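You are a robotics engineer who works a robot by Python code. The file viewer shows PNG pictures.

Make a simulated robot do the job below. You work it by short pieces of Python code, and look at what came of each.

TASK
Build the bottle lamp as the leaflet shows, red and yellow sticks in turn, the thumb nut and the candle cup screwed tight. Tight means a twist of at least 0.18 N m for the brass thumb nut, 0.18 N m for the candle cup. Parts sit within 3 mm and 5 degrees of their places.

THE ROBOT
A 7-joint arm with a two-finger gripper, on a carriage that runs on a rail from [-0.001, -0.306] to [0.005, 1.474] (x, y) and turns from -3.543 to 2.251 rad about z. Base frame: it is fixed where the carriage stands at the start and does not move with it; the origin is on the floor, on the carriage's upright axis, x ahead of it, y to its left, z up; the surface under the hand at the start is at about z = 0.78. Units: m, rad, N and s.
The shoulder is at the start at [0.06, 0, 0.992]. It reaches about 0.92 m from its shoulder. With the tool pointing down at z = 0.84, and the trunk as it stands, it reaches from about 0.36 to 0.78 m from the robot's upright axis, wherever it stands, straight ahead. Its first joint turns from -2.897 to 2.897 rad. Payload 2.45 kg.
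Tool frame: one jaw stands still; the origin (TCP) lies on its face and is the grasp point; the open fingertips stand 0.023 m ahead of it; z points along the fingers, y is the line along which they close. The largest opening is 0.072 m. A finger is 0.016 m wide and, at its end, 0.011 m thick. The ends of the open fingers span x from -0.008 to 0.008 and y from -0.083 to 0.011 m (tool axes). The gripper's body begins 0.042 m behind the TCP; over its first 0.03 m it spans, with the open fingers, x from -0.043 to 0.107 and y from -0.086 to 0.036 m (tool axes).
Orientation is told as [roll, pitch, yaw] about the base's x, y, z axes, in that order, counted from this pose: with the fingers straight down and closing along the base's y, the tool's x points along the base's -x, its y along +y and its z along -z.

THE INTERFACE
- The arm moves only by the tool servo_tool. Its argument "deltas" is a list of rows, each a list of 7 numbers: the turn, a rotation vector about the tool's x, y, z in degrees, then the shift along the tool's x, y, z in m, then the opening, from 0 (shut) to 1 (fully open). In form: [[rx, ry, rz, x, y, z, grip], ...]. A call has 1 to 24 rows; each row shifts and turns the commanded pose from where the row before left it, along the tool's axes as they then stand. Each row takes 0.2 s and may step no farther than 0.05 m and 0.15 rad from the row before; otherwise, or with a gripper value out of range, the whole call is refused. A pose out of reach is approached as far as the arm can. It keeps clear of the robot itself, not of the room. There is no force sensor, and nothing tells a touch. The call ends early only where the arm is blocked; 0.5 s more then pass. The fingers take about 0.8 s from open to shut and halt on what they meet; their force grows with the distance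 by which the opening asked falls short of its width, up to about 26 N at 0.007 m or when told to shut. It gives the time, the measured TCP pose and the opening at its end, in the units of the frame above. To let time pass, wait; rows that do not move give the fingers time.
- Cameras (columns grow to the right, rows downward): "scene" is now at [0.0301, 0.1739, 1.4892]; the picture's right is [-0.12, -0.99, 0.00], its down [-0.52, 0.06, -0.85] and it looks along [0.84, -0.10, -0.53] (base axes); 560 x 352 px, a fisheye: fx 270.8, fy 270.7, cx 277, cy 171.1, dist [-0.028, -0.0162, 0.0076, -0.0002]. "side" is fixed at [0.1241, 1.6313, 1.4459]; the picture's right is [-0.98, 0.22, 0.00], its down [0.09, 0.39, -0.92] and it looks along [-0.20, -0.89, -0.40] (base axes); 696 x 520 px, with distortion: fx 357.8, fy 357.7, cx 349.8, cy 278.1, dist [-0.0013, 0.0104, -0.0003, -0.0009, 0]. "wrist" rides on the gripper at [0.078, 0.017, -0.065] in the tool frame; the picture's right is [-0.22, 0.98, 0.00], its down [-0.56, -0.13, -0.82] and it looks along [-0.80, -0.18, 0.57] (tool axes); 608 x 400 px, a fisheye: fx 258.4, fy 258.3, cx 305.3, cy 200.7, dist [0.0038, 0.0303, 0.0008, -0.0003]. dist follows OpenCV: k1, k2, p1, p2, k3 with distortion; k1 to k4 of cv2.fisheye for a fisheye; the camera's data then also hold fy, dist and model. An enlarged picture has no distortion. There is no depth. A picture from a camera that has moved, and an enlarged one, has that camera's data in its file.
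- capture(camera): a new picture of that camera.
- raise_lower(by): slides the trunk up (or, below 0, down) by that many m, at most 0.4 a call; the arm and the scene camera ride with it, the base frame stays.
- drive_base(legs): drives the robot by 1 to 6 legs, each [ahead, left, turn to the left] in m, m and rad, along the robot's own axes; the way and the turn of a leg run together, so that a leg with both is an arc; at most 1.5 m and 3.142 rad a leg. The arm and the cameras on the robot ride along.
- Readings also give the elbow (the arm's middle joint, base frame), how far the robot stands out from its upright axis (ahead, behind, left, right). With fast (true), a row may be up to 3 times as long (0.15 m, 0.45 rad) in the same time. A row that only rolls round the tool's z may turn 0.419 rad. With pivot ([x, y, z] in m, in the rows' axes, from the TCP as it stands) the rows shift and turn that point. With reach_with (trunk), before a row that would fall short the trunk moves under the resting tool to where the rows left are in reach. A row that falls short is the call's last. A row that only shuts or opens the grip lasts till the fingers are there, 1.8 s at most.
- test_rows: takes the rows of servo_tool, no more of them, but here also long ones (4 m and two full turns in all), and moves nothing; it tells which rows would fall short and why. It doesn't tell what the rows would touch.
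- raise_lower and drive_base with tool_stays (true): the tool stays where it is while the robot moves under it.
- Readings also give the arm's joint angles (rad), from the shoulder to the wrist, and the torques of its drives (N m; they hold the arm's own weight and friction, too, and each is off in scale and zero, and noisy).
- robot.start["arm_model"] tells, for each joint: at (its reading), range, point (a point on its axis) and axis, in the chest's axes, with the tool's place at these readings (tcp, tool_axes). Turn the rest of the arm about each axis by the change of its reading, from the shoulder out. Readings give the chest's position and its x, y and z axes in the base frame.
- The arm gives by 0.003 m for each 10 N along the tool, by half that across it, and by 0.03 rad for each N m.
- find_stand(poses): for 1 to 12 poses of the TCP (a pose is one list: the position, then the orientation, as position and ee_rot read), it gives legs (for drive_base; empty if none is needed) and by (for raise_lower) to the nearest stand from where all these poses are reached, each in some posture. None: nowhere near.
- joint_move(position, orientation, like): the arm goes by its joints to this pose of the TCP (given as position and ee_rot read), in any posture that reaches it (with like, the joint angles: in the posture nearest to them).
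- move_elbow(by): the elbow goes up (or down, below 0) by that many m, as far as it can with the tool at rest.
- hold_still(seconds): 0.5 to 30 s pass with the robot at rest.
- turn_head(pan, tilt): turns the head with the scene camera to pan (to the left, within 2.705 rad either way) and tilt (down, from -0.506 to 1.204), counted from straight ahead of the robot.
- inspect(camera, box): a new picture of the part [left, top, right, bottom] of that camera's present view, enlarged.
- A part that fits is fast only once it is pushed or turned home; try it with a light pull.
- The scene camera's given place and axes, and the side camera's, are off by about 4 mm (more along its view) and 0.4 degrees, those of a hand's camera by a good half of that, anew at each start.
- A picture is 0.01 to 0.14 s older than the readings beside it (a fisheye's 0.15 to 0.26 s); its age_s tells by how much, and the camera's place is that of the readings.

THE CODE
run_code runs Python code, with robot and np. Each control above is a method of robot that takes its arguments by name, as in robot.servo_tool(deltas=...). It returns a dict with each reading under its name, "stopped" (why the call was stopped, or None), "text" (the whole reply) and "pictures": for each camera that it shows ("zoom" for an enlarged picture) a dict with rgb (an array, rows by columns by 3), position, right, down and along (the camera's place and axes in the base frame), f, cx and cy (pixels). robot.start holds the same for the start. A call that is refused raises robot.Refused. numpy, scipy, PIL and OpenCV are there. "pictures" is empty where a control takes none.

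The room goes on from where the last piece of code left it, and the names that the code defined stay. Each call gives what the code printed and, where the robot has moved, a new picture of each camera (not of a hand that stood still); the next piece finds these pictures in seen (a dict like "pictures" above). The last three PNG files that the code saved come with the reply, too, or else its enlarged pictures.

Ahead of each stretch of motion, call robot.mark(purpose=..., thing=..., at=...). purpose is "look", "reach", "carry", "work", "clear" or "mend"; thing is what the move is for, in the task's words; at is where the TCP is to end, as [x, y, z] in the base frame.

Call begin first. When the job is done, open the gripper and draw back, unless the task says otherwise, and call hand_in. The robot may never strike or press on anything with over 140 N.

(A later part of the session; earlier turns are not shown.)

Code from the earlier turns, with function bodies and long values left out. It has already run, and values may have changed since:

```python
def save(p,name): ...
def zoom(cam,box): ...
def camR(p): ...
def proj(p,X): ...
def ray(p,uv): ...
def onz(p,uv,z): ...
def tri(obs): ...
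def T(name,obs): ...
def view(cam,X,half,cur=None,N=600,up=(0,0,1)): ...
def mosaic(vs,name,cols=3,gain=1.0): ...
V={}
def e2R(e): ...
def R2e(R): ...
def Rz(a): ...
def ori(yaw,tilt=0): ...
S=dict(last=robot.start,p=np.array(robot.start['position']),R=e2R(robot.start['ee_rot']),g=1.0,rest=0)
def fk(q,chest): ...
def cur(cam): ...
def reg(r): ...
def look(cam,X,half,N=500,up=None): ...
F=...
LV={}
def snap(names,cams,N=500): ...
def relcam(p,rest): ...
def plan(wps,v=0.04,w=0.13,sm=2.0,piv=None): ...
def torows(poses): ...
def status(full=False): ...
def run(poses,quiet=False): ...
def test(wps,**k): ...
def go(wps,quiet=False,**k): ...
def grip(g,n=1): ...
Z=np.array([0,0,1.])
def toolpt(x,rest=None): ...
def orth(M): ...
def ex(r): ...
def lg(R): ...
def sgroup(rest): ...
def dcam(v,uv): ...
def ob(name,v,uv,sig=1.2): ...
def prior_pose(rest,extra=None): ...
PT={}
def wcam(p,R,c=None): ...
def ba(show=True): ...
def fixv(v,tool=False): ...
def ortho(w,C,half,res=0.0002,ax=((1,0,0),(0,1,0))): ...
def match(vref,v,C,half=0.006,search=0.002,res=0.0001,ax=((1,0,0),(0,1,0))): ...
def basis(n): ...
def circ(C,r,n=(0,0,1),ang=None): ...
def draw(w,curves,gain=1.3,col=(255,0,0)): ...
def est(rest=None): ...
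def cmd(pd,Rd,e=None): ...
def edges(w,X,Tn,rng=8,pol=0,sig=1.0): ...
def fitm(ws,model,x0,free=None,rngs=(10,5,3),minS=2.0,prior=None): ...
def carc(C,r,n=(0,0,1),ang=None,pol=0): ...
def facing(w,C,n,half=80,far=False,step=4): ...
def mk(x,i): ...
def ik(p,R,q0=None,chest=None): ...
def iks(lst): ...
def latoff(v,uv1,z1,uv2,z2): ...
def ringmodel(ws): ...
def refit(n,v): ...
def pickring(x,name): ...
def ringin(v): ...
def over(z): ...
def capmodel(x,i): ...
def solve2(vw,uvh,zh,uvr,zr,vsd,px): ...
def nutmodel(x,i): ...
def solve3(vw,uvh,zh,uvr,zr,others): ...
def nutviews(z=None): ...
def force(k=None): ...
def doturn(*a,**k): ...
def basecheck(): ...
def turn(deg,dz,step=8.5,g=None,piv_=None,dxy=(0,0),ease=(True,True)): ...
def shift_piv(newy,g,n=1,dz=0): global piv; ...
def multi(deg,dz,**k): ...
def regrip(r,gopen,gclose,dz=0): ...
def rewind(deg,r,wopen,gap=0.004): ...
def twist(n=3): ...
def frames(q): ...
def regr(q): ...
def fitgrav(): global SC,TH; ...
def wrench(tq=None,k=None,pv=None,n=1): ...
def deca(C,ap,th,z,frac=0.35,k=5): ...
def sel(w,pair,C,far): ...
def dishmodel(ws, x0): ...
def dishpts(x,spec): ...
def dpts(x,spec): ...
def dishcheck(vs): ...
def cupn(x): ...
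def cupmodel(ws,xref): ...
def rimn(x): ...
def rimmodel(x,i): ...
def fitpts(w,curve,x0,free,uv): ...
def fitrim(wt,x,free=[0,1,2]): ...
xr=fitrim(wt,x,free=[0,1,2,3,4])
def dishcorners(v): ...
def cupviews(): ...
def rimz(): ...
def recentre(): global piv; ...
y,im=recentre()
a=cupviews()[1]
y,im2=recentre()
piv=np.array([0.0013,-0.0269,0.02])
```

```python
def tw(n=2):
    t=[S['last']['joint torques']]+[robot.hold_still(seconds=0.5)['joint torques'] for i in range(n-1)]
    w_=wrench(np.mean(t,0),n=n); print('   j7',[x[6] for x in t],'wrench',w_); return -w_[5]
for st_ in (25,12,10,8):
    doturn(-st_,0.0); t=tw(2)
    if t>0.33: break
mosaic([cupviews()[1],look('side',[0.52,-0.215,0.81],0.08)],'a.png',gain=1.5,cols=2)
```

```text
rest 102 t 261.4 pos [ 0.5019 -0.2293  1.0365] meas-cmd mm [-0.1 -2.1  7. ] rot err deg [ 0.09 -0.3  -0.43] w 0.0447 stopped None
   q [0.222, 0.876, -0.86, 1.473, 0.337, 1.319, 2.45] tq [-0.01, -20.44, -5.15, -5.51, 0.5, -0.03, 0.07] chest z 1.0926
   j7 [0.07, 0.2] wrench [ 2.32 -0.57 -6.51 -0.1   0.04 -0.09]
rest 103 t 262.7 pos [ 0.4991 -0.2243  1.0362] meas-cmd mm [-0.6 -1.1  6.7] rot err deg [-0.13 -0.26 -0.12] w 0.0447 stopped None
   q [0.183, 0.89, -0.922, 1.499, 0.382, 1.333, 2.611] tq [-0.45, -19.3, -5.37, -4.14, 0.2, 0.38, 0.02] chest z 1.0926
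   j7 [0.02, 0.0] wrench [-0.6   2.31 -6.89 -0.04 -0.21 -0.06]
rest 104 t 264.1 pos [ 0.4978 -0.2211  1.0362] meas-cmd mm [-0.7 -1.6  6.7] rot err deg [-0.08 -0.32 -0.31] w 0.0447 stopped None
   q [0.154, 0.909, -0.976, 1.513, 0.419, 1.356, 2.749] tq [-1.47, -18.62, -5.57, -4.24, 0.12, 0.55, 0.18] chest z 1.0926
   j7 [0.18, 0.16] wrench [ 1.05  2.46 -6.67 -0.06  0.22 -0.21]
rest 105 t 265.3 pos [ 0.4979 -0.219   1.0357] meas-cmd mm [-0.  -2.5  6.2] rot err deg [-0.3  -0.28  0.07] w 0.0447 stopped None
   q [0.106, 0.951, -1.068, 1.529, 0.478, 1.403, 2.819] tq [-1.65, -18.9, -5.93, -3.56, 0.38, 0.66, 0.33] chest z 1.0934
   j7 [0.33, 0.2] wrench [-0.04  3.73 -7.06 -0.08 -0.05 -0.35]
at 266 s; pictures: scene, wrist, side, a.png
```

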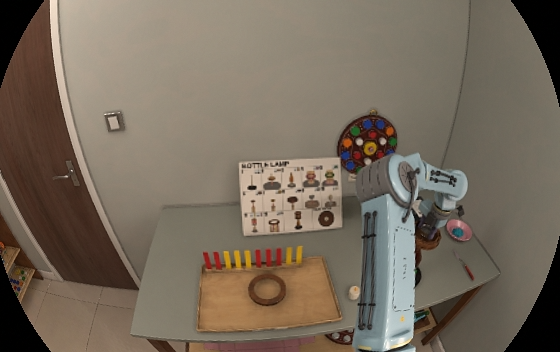

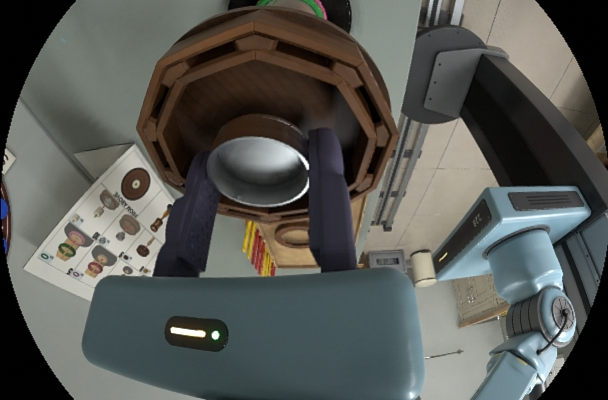

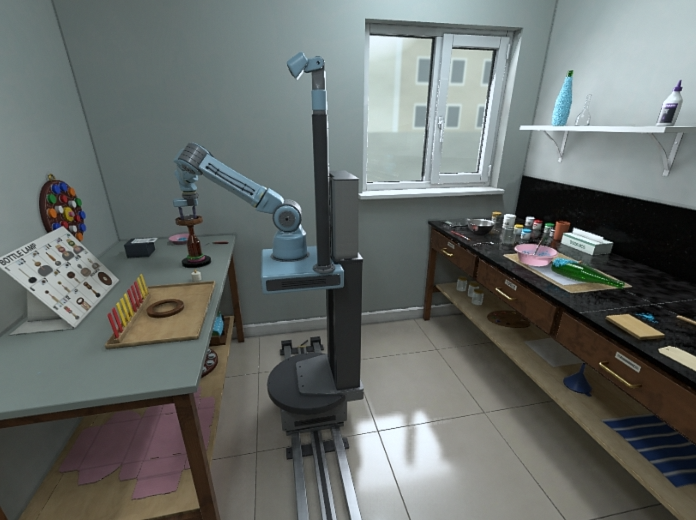

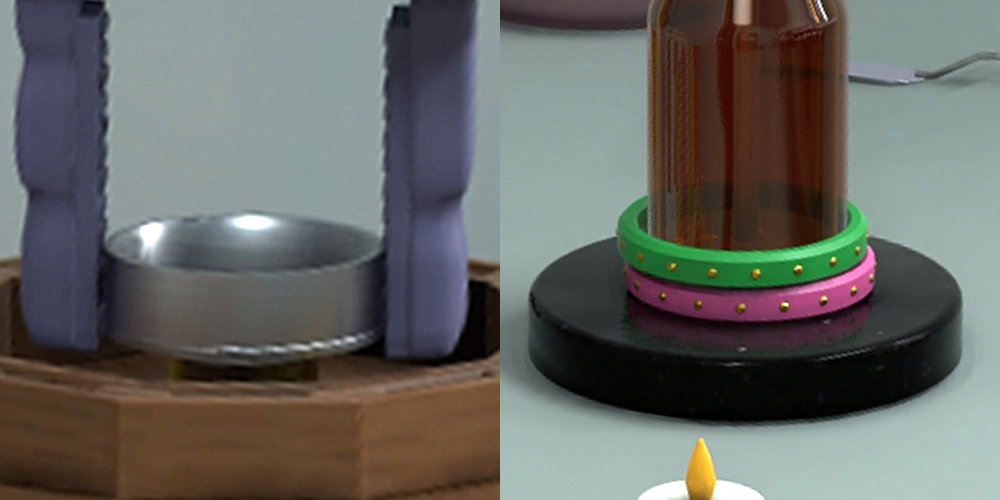

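```python
doturn(-4,0.0); tw(3)
p0,R_=S['p'].copy(),S['R'].copy()
robot.mark(purpose='clear',thing='candle cup',at=list(p0+0.05*Z))
p1=p0+0.0035*R_[:,1]+0.003*Z
run([(p0+0.002*Z,R_,0.72),(p1,R_,0.73)])
ws=[fixv(LV['candle','wrist',r]) for r in (0,2)]+[fixv(LV['candle','side',0])]
def candlemodel(ws):
    def m(x,i):
        w=ws[i]; C=np.array(x[:3]); d=w['position']-C; t=np.cross(Z,d); t/=np.linalg.norm(t); o=[]
        for sg in (1,-1):
            X=np.array([C+u*x[4]*Z for u in np.linspace(0.2,0.85,8)])+sg*x[3]*t; o.append((X,X+0.0005*Z))
        o+=[carc(C+0.0003*Z,x[3]-0.0002,Z,facing(w,C,Z,50,False,6)),carc(C+(x[4]-0.0006)*Z,x[3]-0.0005,Z,facing(w,C,Z,30,True,6)+45),carc(C+(x[4]-0.0006)*Z,x[3]-0.0005,Z,facing(w,C,Z,30,True,6)-45)]
        return o
    return m
m=candlemodel(ws); xk,e,c=fitm(ws,m,[*PT['flame'][:2],0.780,0.019,0.034],rngs=(12,6,3)); print(xk,e,PT['flame'])
mosaic([draw(w,[c[0] for c in m(xk,i)],gain=1) for i,w in enumerate(ws)],'a.png')
```

```text
rest 106 t 266.6 pos [ 0.4985 -0.2152  1.0357] meas-cmd mm [ 0.7 -0.3  6.2] rot err deg [-0.14 -0.41 -0.17] w 0.0443 stopped None
   q [0.087, 0.972, -1.114, 1.534, 0.503, 1.44, 2.857] tq [-0.75, -20.98, -6.71, -4.84, -0.06, 0.42, 0.09] chest z 1.0914
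   j7 [0.09, 0.03, 0.12] wrench [ 0.04  1.37 -3.94  0.17  0.16 -0.1 ]
rest 107 t 268.5 pos [ 0.495  -0.2148  1.0358] meas-cmd mm [0.6 0.4 3.3] rot err deg [-0.06 -0.   -0.23] w 0.0523 stopped None
   q [0.066, 1.007, -1.175, 1.539, 0.527, 1.489, 2.808] tq [0.08, -22.59, -8.3, -5.18, 0.1, 0.08, 0.01] chest z 1.0919
[0.4855 0.0067 0.7803 0.019  0.0334] 0.45425785642248306 [0.4856 0.0064 0.8329]
at 269 s; pictures: scene, wrist, side, a.png
```

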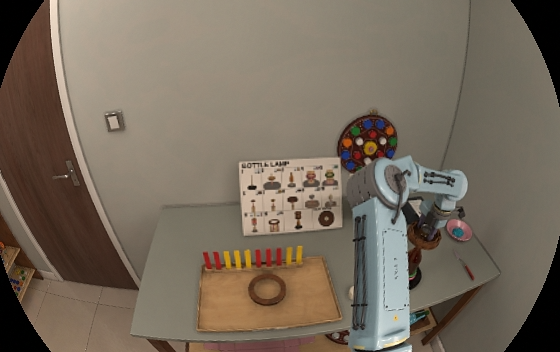

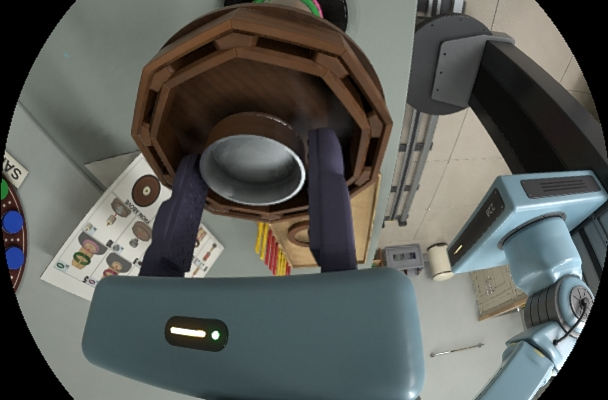

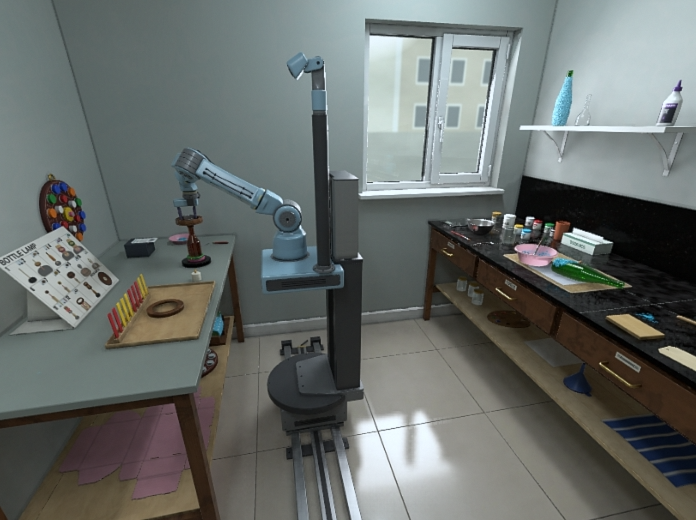

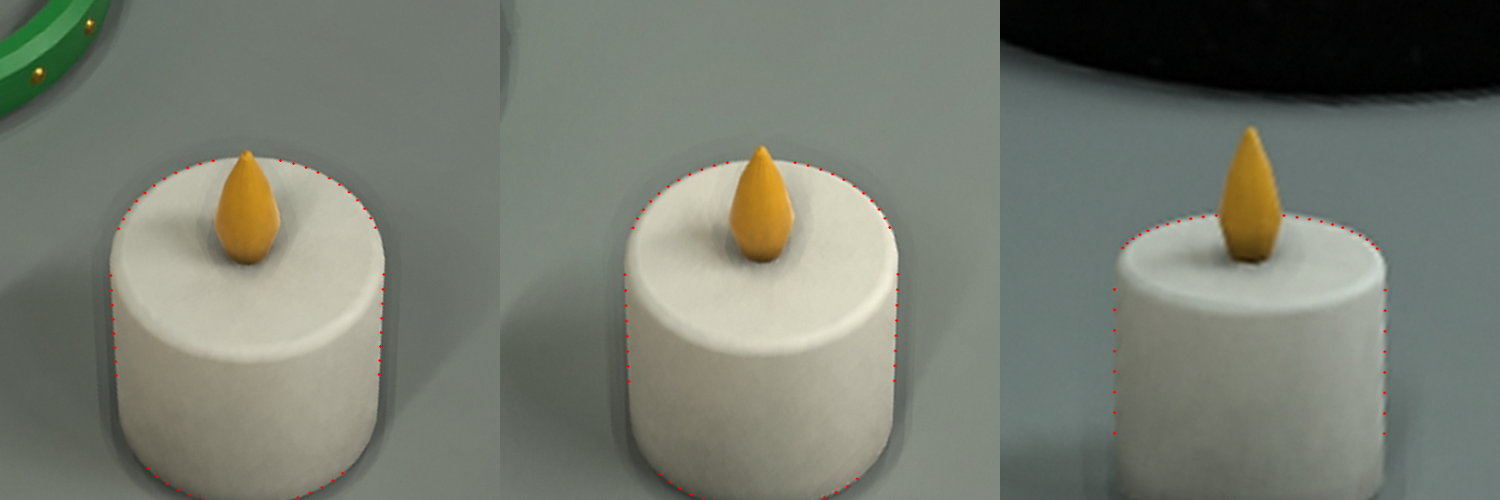

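```python
robot.mark(purpose='work',thing='candle cup',at=[0.52,-0.24,1.036])
a=look('side',[0.52,-0.215,0.81],0.08); a2=cupviews()[1]
piv=np.array([0.0013,-0.0257,0.02])
doturn(105,0)
y,im=recentre()
piv=np.array([(y[0]+piv[0])/2,(y[1]+piv[1])/2,0.02]); print(piv)
regrip(0.0222,0.68,0.3)
doturn(-3,0.002,ease=(False,False)); tw(3)
mosaic([a,a2,cupviews()[1]],'a.png',gain=1.5)
```

```text
rest 108 t 271.7 pos [ 0.5274 -0.2403  1.036 ] meas-cmd mm [-0.2 -1.4  3.5] rot err deg [-0.13  0.01  0.09] w 0.0523 stopped None
   q [0.342, 0.864, -0.646, 1.342, 0.169, 1.307, 1.37] tq [-0.05, -24.17, -4.8, -6.97, 0.04, 0.23, 0.04] chest z 1.0919
rim [ 0.0006 -0.026   0.0077] [0. 0.] 0.25039260393982055 134
[ 0.001  -0.0258  0.02  ]
rest 109 t 272.6 pos [ 0.526  -0.2363  1.0372] meas-cmd mm [-0.4 -0.8  4.7] rot err deg [-0.13  0.01  0.2 ] w 0.044 stopped None
   q [0.335, 0.855, -0.648, 1.36, 0.171, 1.297, 1.372] tq [0.73, -24.56, -5.47, -6.64, 0.02, -0.29, 0.17] chest z 1.0919
rest 110 t 273.2 pos [ 0.5258 -0.2363  1.0364] meas-cmd mm [ 0.5 -0.5  5.9] rot err deg [-0.09 -0.09  0.62] w 0.044 stopped None
   q [0.33, 0.857, -0.658, 1.363, 0.182, 1.299, 1.405] tq [0.67, -21.45, -5.22, -4.34, -0.05, 0.38, 0.42] chest z 1.0913
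   j7 [0.42, 0.3, 0.16] wrench [-3.01  1.34 -5.02 -0.08 -0.18 -0.35]
at 274 s; pictures: scene, wrist, side, a.png
```

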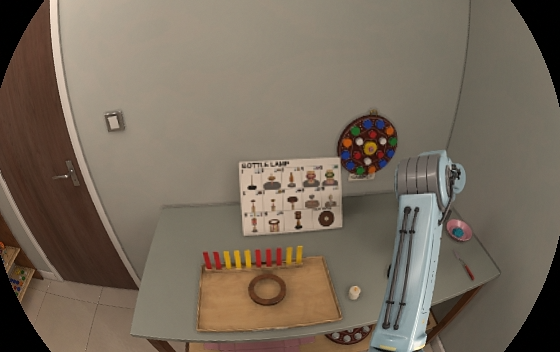

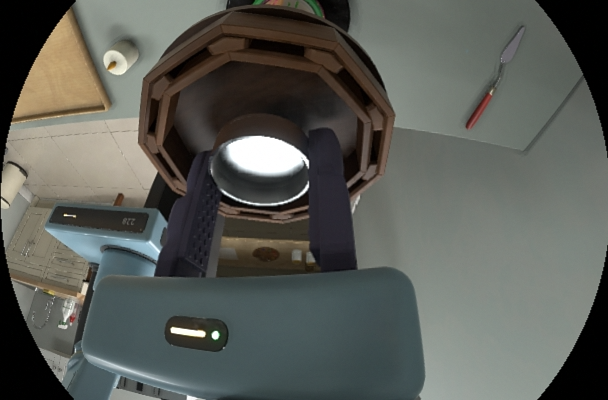

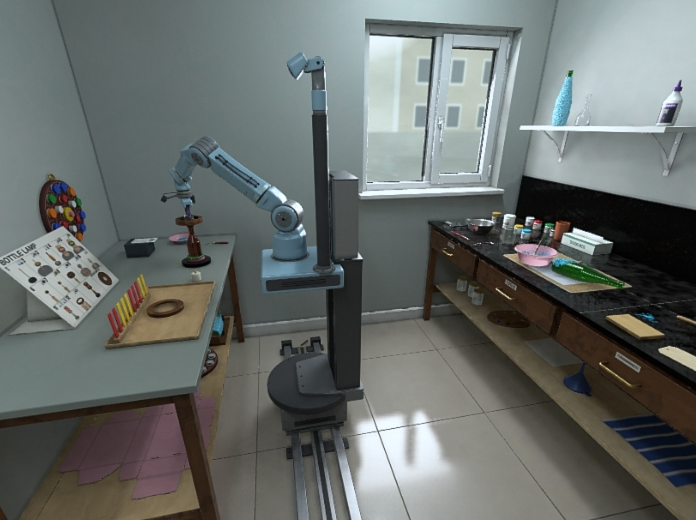

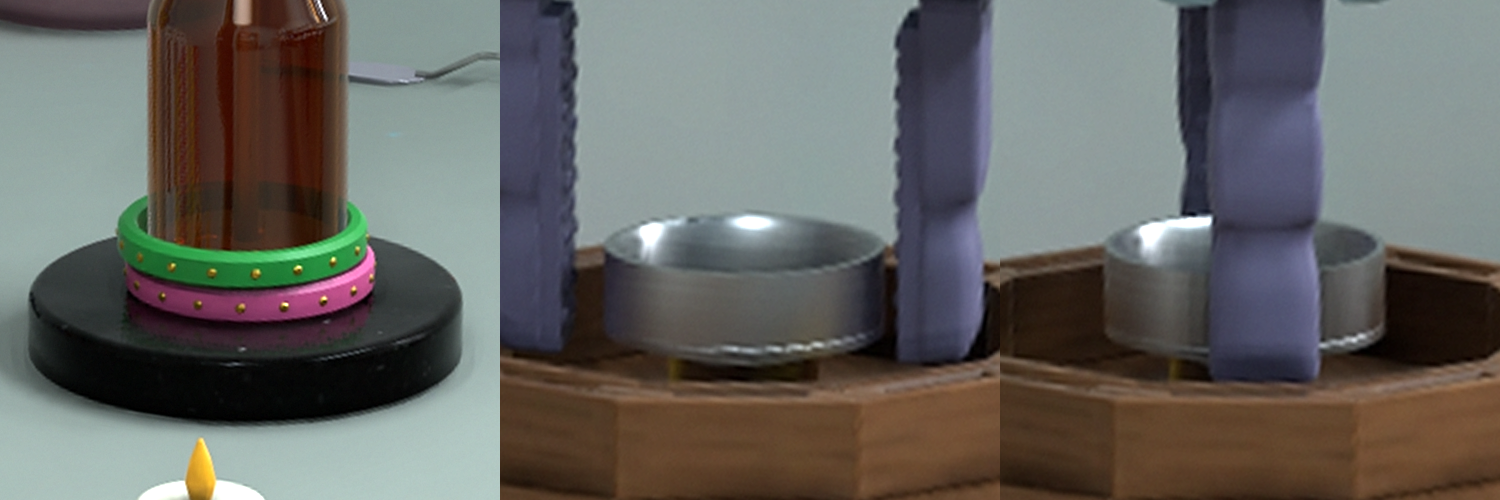

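```python
p0,R_=S['p'].copy(),S['R'].copy()
robot.mark(purpose='clear',thing='candle cup',at=list(p0+0.04*Z))
p1=p0+0.0035*R_[:,1]+0.003*Z
run([(p0+0.002*Z,R_,0.72),(p1,R_,0.73)],quiet=True)
OFF=np.array([0.0012,-0.001,0.0035])
Rc_=ori(-150); gcn=np.array([0,-0.0215,0.040])
pd=xk[:3]-Rc_@gcn
robot.mark(purpose='reach',thing='candle',at=list(pd))
go([(p1+0.015*Z,R_,0.73,0.02),(p1+0.04*Z,R_,0.72),(np.array([0.50,-0.09,1.05]),Rc_,0.68),(pd+np.array([0,-0.01,0.12])-OFF,Rc_,0.66),(pd+0.03*Z-OFF,Rc_,0.66,0.03)])
F['candle']=(xk[:3]+0.025*Z,0.035)
vs=snap(['candle'],['wrist'])+snap(['dishtop'],['scene','side'])
w=fixv(vs[0]); m=candlemodel([w]); x1,e,c=fitm([w],m,xk,free=[0,1],rngs=(20,8,3)); x2,e2,c=fitm([w],m,x1,free=[0,1,2],rngs=(4,3)); print(x1,e,x2,e2)
mosaic([draw(w,[c[0] for c in m(x2,0)],gain=1)]+vs[1:],'a.png',gain=1.2)
```

```text
rest 112 t 278.5 pos [ 0.4945 -0.0128  0.8505] meas-cmd mm [-0.6 -1.9  3.7] rot err deg [-0.2  -0.11 -0.11] w 0.0475 stopped None
   q [0.059, 0.899, -0.391, 1.986, 0.703, 0.483, 1.405] tq [0.23, -22.21, -3.67, -3.54, 0.0, 0.24, 0.04] chest z 1.0912
[0.485  0.0067 0.7803 0.019  0.0334] 0.9781065627772582 [0.4846 0.0067 0.7798 0.019  0.0334] 0.27265346610655944
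at 278 s; pictures: scene, wrist, side, a.png
```

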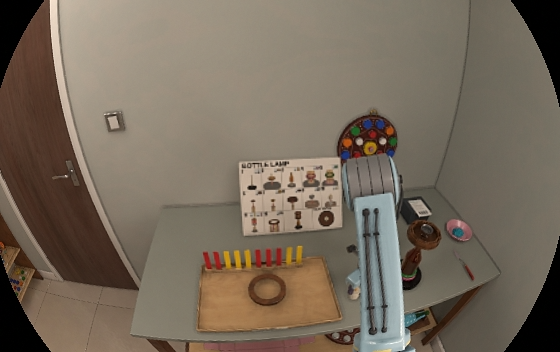

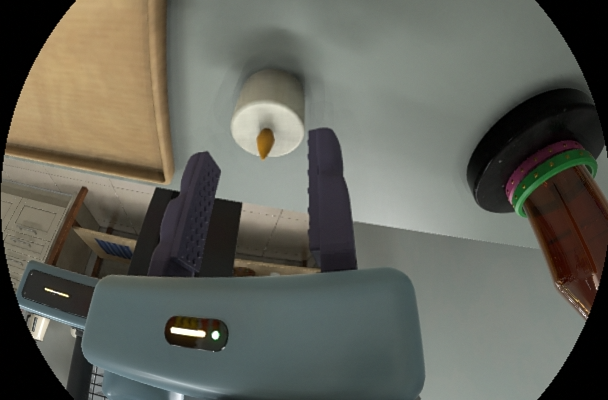

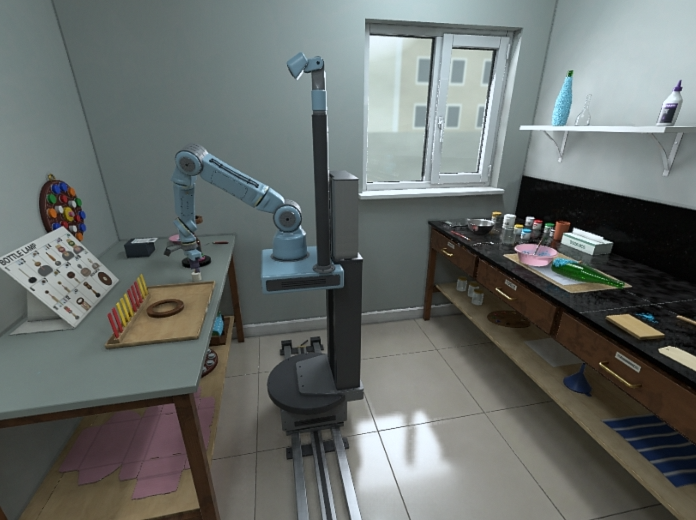

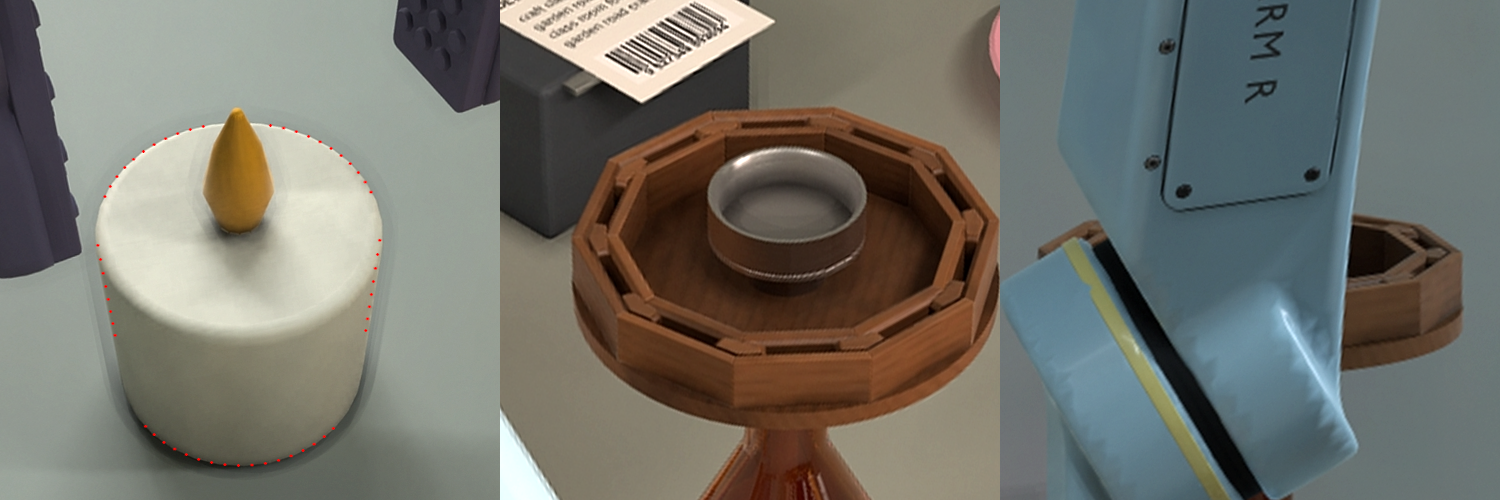

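```python
pc,Rc=cmd(x2[:3]-Rc_@gcn,Rc_)
po=plan([(pc+0.012*Z,Rc,0.66,0.015),(pc,Rc,0.64,0.008)])
p1=pc-0.002*Rc[:,1]
po+=[(p1,Rc,0.56),(p1,Rc,0.45),(p1,Rc,0.45)]
run(po)
hcn=np.array([0,-0.019,0.040])
CUPC=np.array([0.5200,-0.2165,1.0285])
pd=CUPC+0.016*Z-Rc_@hcn-OFF
robot.mark(purpose='carry',thing='candle',at=list(pd+OFF-0.028*Z))
go([(p1+0.03*Z,Rc,None,0.02),(np.array([0.50,-0.04,1.04]),Rc_,None),(pd+np.array([-0.005,0.06,0.018]),Rc_,None),(pd+0.006*Z,Rc_,None,0.025),(pd,Rc_,None,0.01)])
C=CUPC+0.015*Z
vs=[look('wrist',C,0.045,up=(0,0,1)),look('side',C,0.045),look('scene',C,0.045)]
mosaic(vs,'a.png',gain=1.2)
```

```text
rest 113 t 280.8 pos [ 0.4958 -0.0103  0.8199] meas-cmd mm [ 2.  -1.5  3.7] rot err deg [-0.14  0.24 -0.18] w 0.0359 stopped None
   q [0.087, 0.962, -0.346, 1.969, 0.754, 0.429, 1.388] tq [-0.34, -22.57, -3.58, -3.04, 0.1, 0.11, 0.07] chest z 1.0912
rest 114 t 284.3 pos [ 0.5302 -0.2328  1.0862] meas-cmd mm [ 1.9 -0.8  5.2] rot err deg [ 0.14 -0.12 -0.  ] w 0.0359 stopped None
   q [0.342, 0.796, -0.632, 1.299, 0.07, 1.414, 1.213] tq [0.45, -24.16, -4.72, -7.21, 0.12, 0.09, 0.01] chest z 1.0912
at 284 s; pictures: scene, wrist, side, a.png
```

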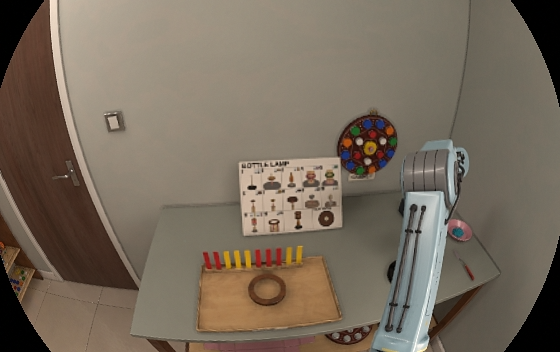

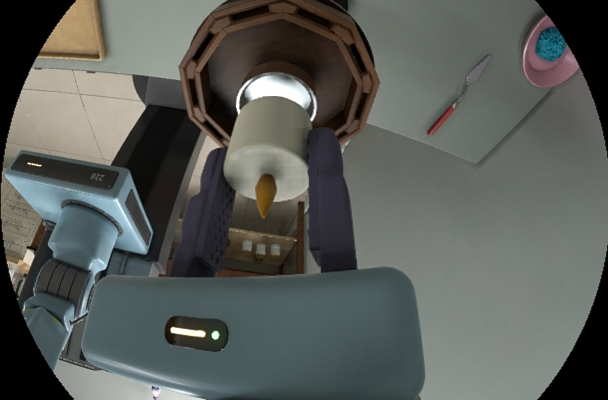

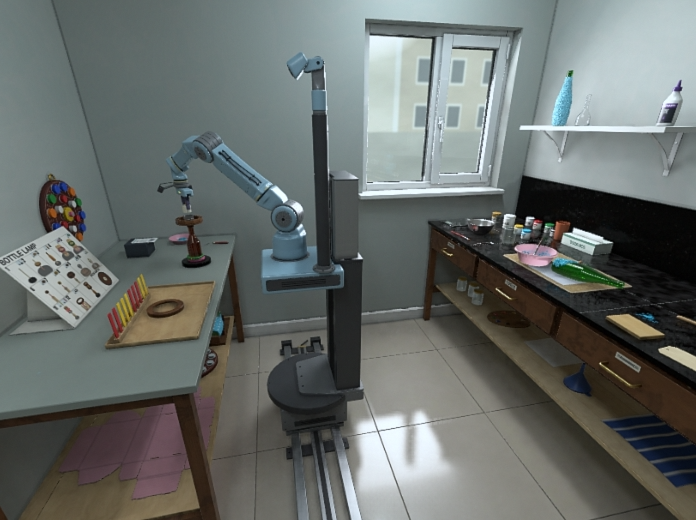

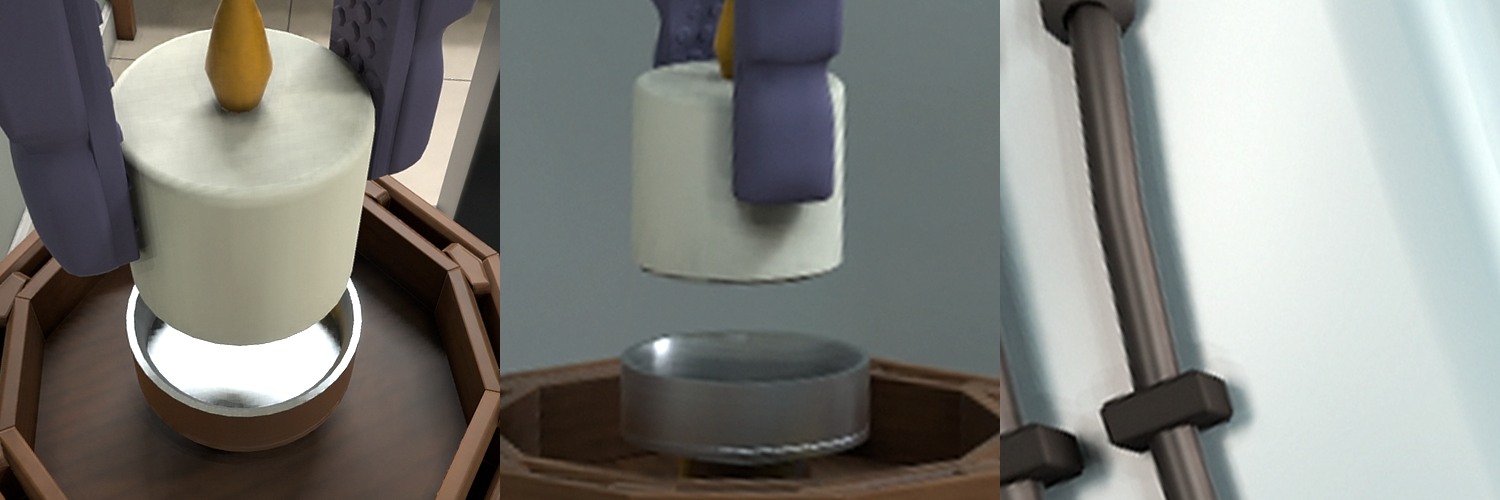

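```python
LV['dishtop','wrist',S['rest']]=look('wrist',[0.52,-0.2165,1.0165],0.075,N=900)
p1=S['p']+np.array([-0.0013,0.0004,-0.008])
go([(p1,S['R'],None,0.007),(p1-0.0205*Z,S['R'],None,0.006)]); print(wrench(pv=hcn))
C=CUPC+0.005*Z
vs=[look('wrist',C,0.045,up=(0,0,1)),look('side',C,0.045)]
mosaic(vs,'a.png',gain=1.2,cols=2)
```

```text
rest 115 t 286.0 pos [ 0.5275 -0.233   1.0561] meas-cmd mm [ 0.5 -1.4  3.6] rot err deg [ 0.14 -0.12 -0.06] w 0.0359 stopped None
   q [0.342, 0.82, -0.623, 1.347, 0.119, 1.333, 1.22] tq [-0.08, -22.99, -5.05, -6.95, -0.05, 0.16, 0.05] chest z 1.0912
[ 0.44 -0.09 -1.09 -0.02  0.2  -0.04]
at 286 s; pictures: scene, wrist, side, a.png
```

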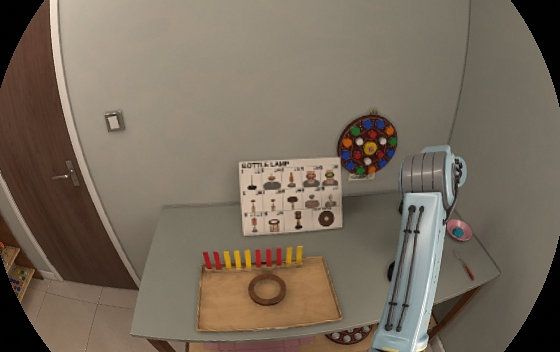

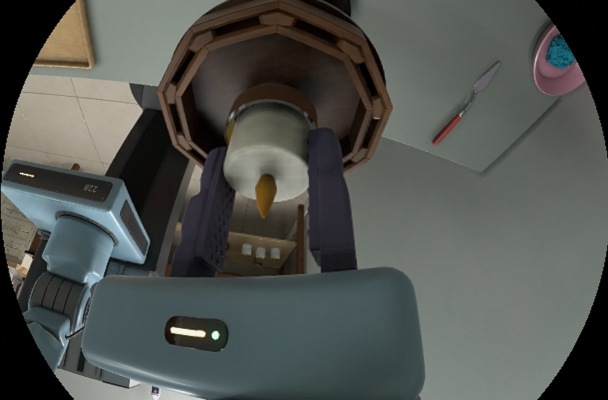

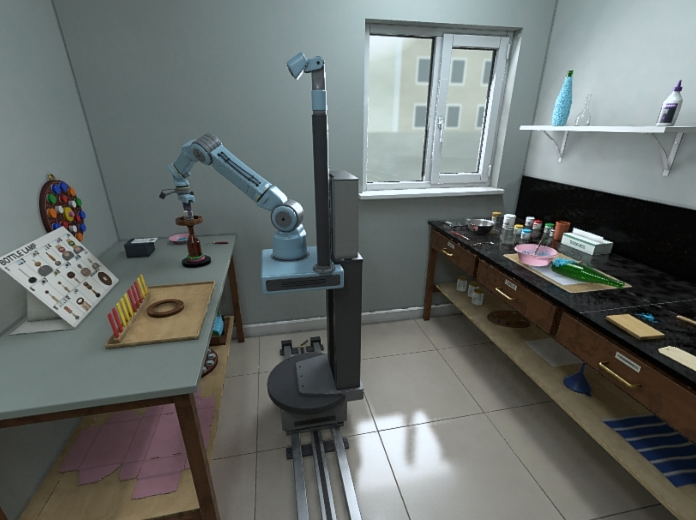

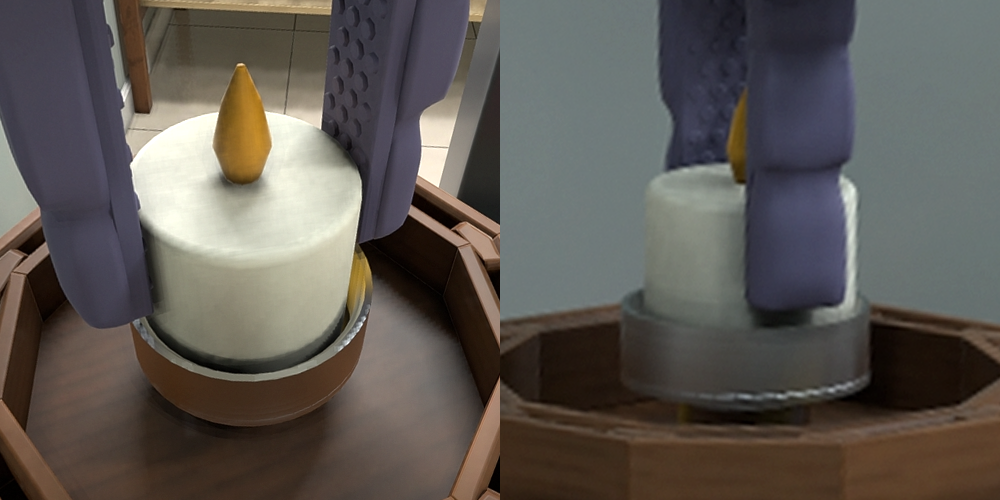

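```python
go([(S['p']+np.array([0.0007,0,-0.002]),S['R'],None,0.003)]); print(wrench(pv=hcn))
vs=[look('wrist',C,0.045,up=(0,0,1)),look('side',C,0.045)]
k=S['rest']; LV['dishtop','wrist',k]=look('wrist',[0.52,-0.2165,1.0165],0.075,N=900)
mosaic(vs,'a.png',gain=1.2,cols=2)
# the sticks in the rack, from stored views
ims=[]
for key in [('sticks','wrist'),('sticks','scene')]:
    ims.append(ortho(fixv(V[key]),[0.6505,0.42,0.84],0.1,0.0003,ax=((0,-1,0),(0,0,1)))[130:530])
mosaic(ims,'b.png',cols=2,gain=1.2)
```

```text
rest 116 t 286.6 pos [ 0.5276 -0.233   1.0559] meas-cmd mm [-0.1 -1.4  5.4] rot err deg [ 0.18  0.04 -0.06] w 0.0359 stopped None
   q [0.342, 0.822, -0.623, 1.344, 0.117, 1.337, 1.22] tq [-0.08, -21.25, -4.01, -6.69, 0.29, -0.01, 0.0] chest z 1.0913
[ 2.04 -1.08 -4.62  0.16  0.08  0.03]
at 287 s; pictures: scene, wrist, side, a.png, b.png
```

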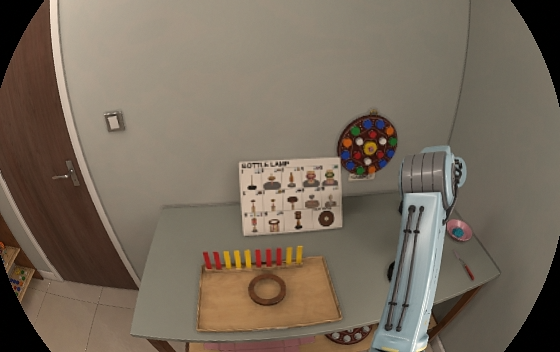

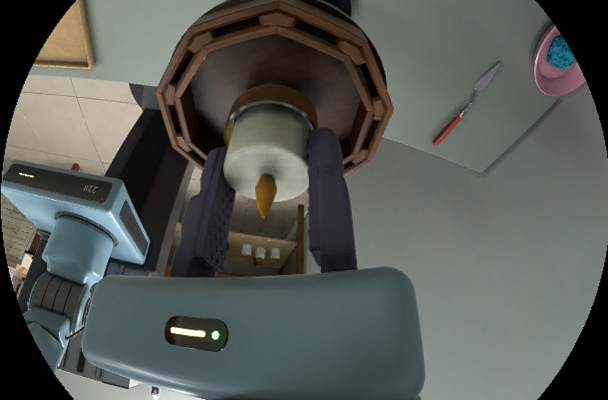

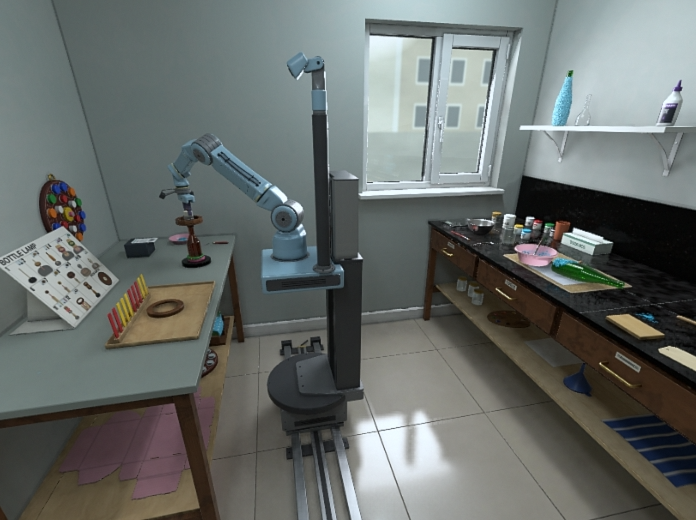

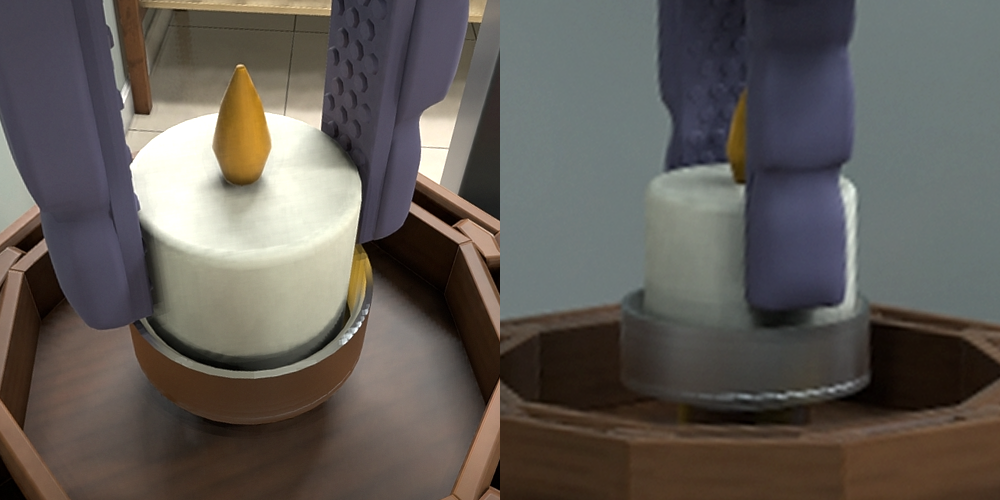

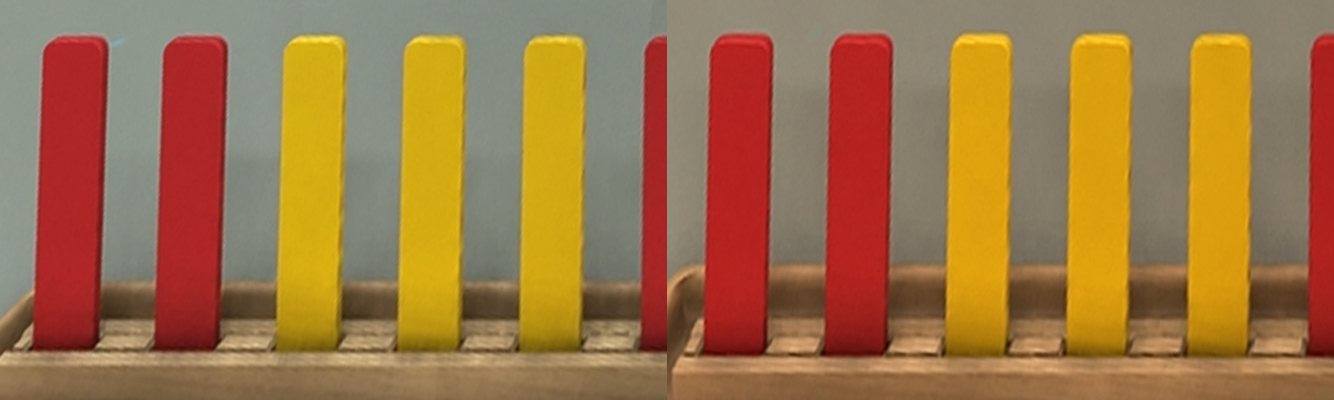

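```python
w=fixv(LV['dishtop','wrist',114])
o=ortho(w,[0.52,-0.2165,1.0165],0.066,0.00015,ax=((0,-1,0),(1,0,0)))
o2=ortho(fixv(LV['dishtop','scene',112]),[0.52,-0.2165,1.0165],0.066,0.00015,ax=((0,-1,0),(1,0,0)))
mosaic([o,o2],'a.png',cols=2,gain=1.6); print(o.shape)
def stickmodel(ws):
    def m(x,i):
        w=ws[i]; d=w['position']-x[:3]; out=[]; sx=np.sign(d[0]); sy=np.sign(d[1]); ax=np.array([x[3]*10,x[4]*10,1.]); 
        hs=np.linspace(0.006,0.03,7)
        for e,f in ((sy,-sx),(-sy,sx)):
            X=x[:3]+np.array([f*0.0015,e*0.009,0])-hs[:,None]*ax; out.append((X,X+0.0005*ax))
        X=x[:3]+np.array([[-sx*0.0015,t,0] for t in np.linspace(-0.004,0.004,5)]); out.append((X,X+[0,0.0005,0]))
        return out
    return m
STK={}
keys=['st12','st12','st34','st34','st56','st56','st78','st78','st9a','st9a']
ims=[]
for i in range(10):
    rs=[r for r in (0,2,3,7) if (keys[i],'wrist',r) in LV and not (r==0 and i>6) and not (r==2 and i in (5,)) and not (r==3 and i>3)]
    ws=[fixv(LV[keys[i],'wrist',r]) for r in rs]+[fixv(LV[keys[i],'side',0])]
    m=stickmodel(ws); x,e,c=fitm(ws,m,[0.6525,0.4945-0.036*i,0.888,0,0],free=[0,1,2],rngs=(14,8,4,3),minS=3); STK[i]=x[:3]; print(i,rs,x[:3],round(e,2),c)
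```

```text
(881, 881, 3)
0 [0, 2, 3, 7] [0.6507 0.4978 0.8893] 0.81 75
1 [0, 2, 3, 7] [0.6506 0.4619 0.8893] 0.85 74
2 [0, 2, 3, 7] [0.6505 0.4258 0.8895] 1.0 81
3 [0, 2, 3, 7] [0.6503 0.3897 0.8896] 0.86 86
4 [0, 2, 7] [0.6507 0.3537 0.8891] 0.54 53
5 [0, 7] [0.6507 0.3166 0.8892] 0.69 31
6 [0, 2, 7] [0.6502 0.2816 0.8896] 0.76 69
7 [2, 7] [0.6515 0.2416 0.8883] 1.1 28
8 [2, 7] [0.6499 0.2095 0.8899] 1.0 50
9 [2, 7] [0.6501 0.1734 0.8897] 0.46 43
at 287 s; pictures: a.png
```

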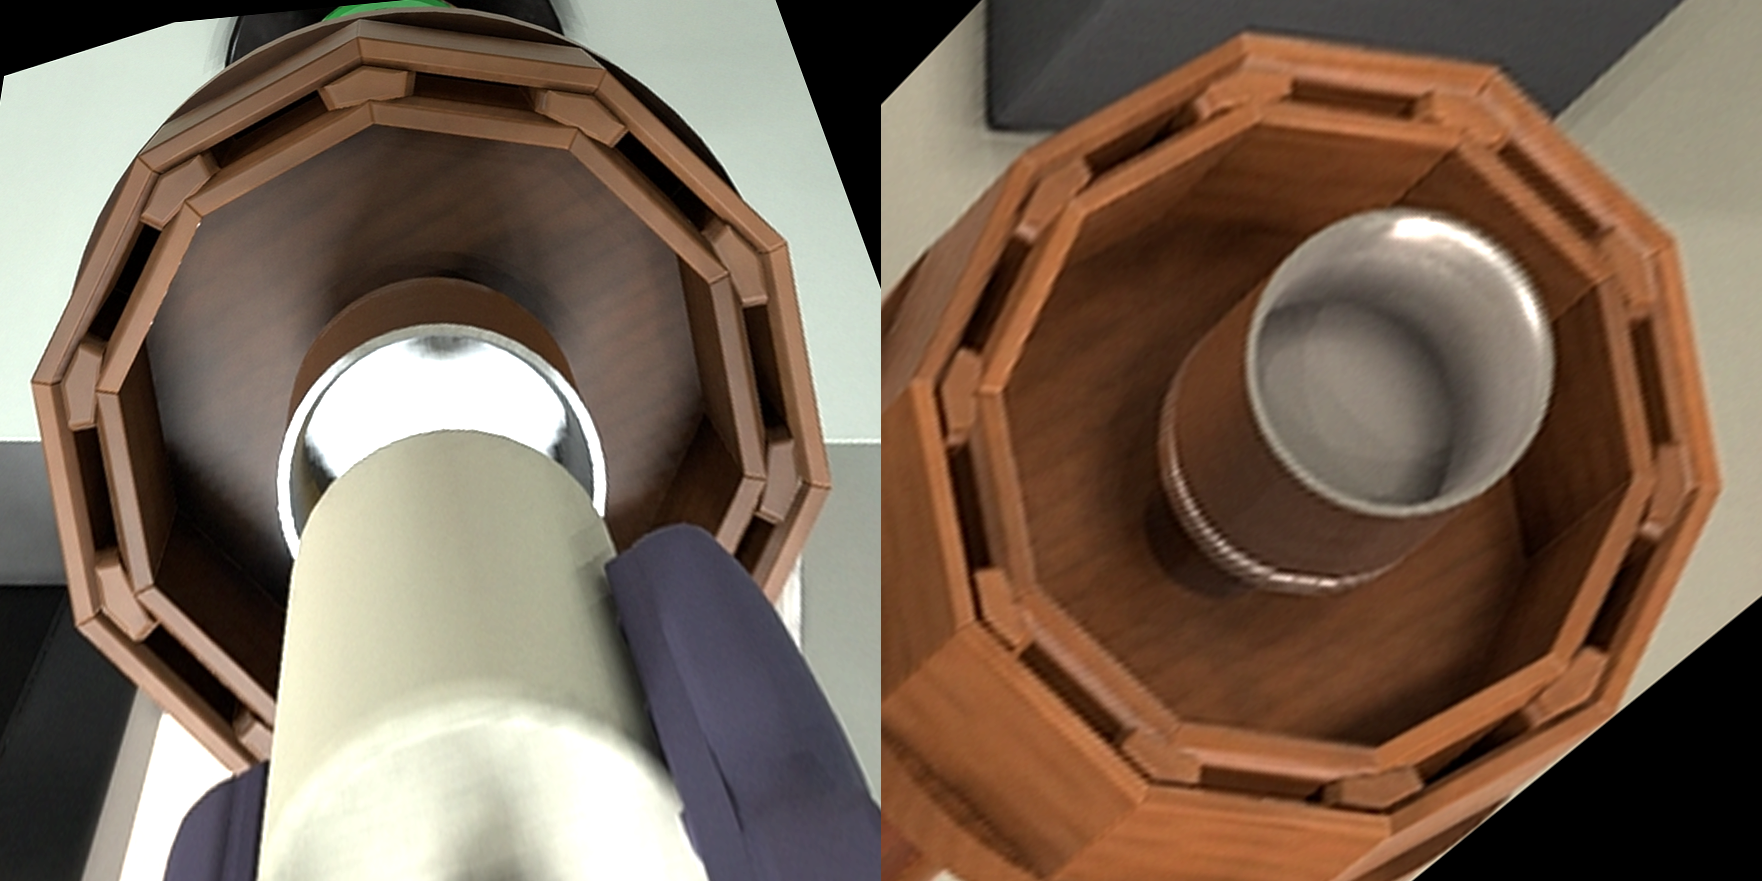

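```python
p0,R_=S['p'].copy(),S['R'].copy()
robot.mark(purpose='clear',thing='candle',at=list(p0+0.05*Z))
p1=p0+0.003*R_[:,1]+0.002*Z
run([(p0+0.001*Z,R_,0.62),(p1,R_,0.64)],quiet=True)
Rs_=ori(-90)
def sticktop(i): return np.array([0.6505,0.4978-0.03605*i,0.8894])
pd=sticktop(9)+[0.0045,0,0.003]
robot.mark(purpose='reach',thing='yellow stick',at=list(pd))
go([(p1+0.015*Z,R_,0.64,0.02),(p1+0.055*Z,R_,0.6),(np.array([0.58,-0.05,1.08]),ori(-120),0.35),(pd+np.array([-0.005,-0.02,0.08])-OFF,Rs_,0.2),(pd+0.03*Z-OFF,Rs_,0.2,0.03)],v=0.045)
vs=[look('wrist',sticktop(9)-0.045*Z,0.05,up=(0,0,1)),look('side',sticktop(9)-0.035*Z,0.07),look('scene',[0.52,-0.2155,1.03],0.075)]
mosaic(vs,'a.png',gain=1.2)
```

```text
rest 118 t 291.3 pos [0.6555 0.1743 0.9234] meas-cmd mm [ 1.7 -0.   4.5] rot err deg [-0.06  0.11 -0.36] w 0.0143 stopped None
   q [-0.234, 0.935, -0.321, 1.461, 0.112, 0.939, 1.11] tq [0.11, -25.39, -3.3, -6.03, 0.03, 0.14, -0.01] chest z 1.0912
at 291 s; pictures: scene, wrist, side, a.png
```

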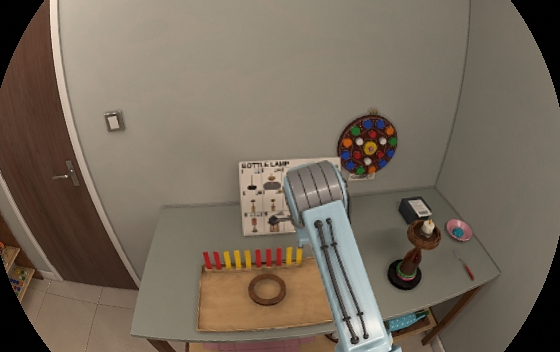

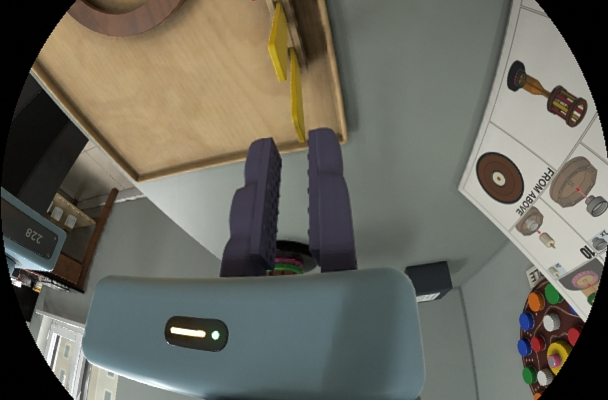

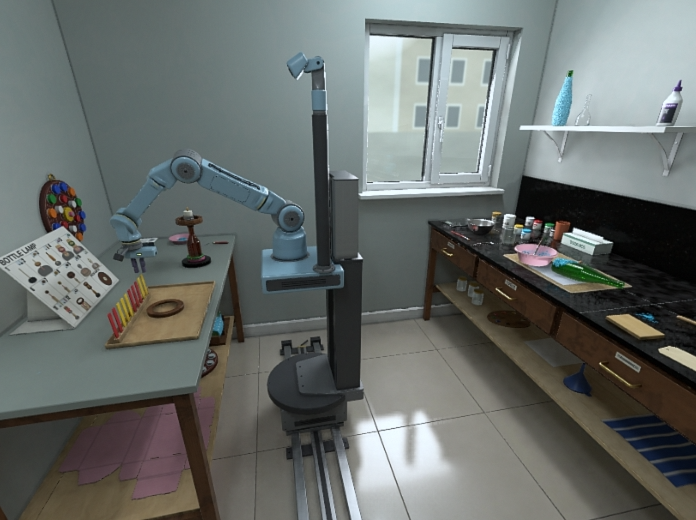

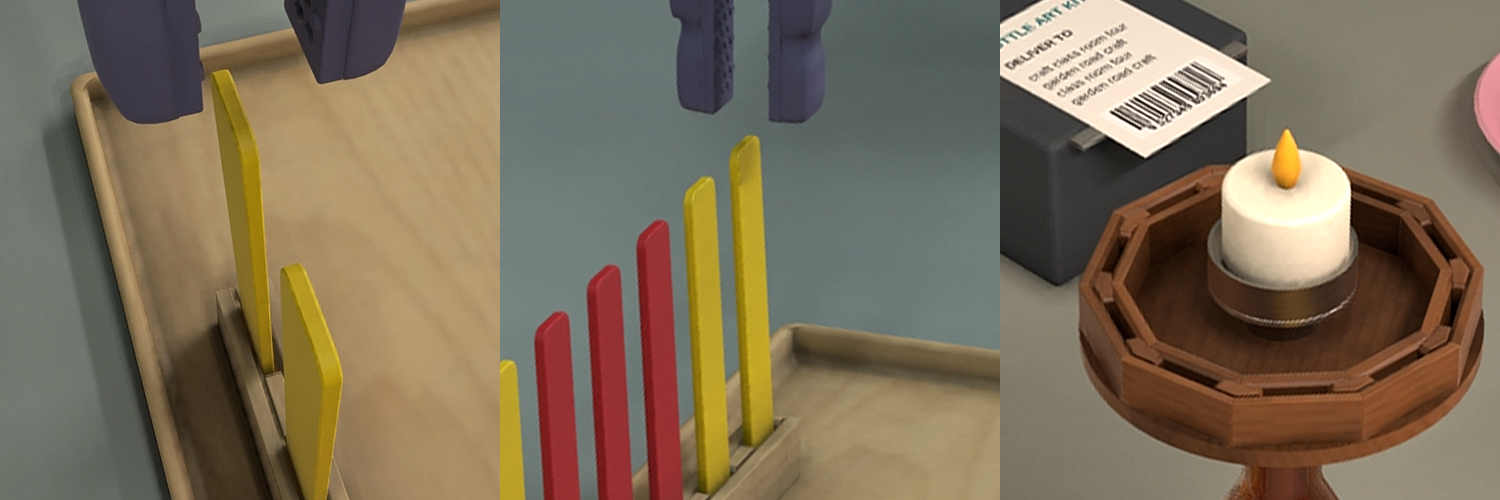

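```python
w=fixv(vs[0]); p,R=est()
print('top',onz(w,(232,105),0.8894)[0],'foot near edge',onz(w,(267,372),0.8025)[0],p)
def ony(w,uv,y):
    d=ray(w,uv)[0]; return w['position']+d*(y-w['position'][1])/d[1]
print(ony(w,(267,372),0.1734+0.009),ony(w,(251,175),0.1734+0.009))
ws_=fixv(vs[1]); print(ony(ws_,(259,445),0.1734),ony(ws_,(246,140),0.1734))
```

```text
top [0.6503 0.1734 0.8894] foot near edge [0.6461 0.1831 0.8025] [0.6559 0.1743 0.9232]
[0.6459 0.1824 0.8007] [0.65   0.1824 0.8834]
[0.6464 0.1734 0.7987] [0.6506 0.1734 0.8901]
at 291 s; pictures: none, as the robot has not moved
```

```python
pc,Rc=cmd(sticktop(9)+[0.0045,0,0.001],Rs_)
print('offset',(sticktop(9)+[0.0045,0,0.001]-pc)*1000)
po=plan([(pc+0.012*Z,Rc,0.2,0.015),(pc,Rc,0.2,0.012)])
p1=pc+[-0.0078,0,0]
po+=[((pc+p1)/2,Rc,0.14),(p1,Rc,0.1),(p1,Rc,0.0),(p1,Rc,0.0)]
run(po); print(wrench(pv=np.array([0,0,0.01])))
robot.mark(purpose='carry',thing='yellow stick',at=[0.53,-0.268,1.10])
go([(p1+0.032*Z,Rc,None)],v=0.016)
vs=[look('wrist',toolpt([0,-0.0015,0.09]),0.02,up=(0,0,1)),look('side',toolpt([0,0,0.05]),0.07),look('scene',toolpt([0,0,0.05]),0.07)]
mosaic(vs,'a.png',gain=1.2)
```

```text
offset [ 2.1456 -0.0159  4.2829]
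rest 119 t 293.7 pos [0.6488 0.1726 0.8891] meas-cmd mm [ 3.7 -0.8  3. ] rot err deg [ 0.05  0.02 -0.34] w 0.0033 stopped None
   q [-0.225, 0.972, -0.3, 1.503, 0.157, 0.841, 1.11] tq [-0.02, -24.73, -3.21, -6.56, -0.06, 0.01, 0.02] chest z 1.0912
[ 2.05  0.26 -1.13 -0.16  0.22 -0.01]
rest 120 t 295.0 pos [0.6472 0.1724 0.9215] meas-cmd mm [ 2.1 -1.   3.4] rot err deg [ 0.05 -0.09 -0.22] w 0.0027 stopped None
   q [-0.234, 0.916, -0.318, 1.511, 0.127, 0.897, 1.101] tq [-0.53, -24.75, -3.5, -6.65, -0.03, 0.21, 0.08] chest z 1.0912
at 295 s; pictures: scene, wrist, side, a.png
```

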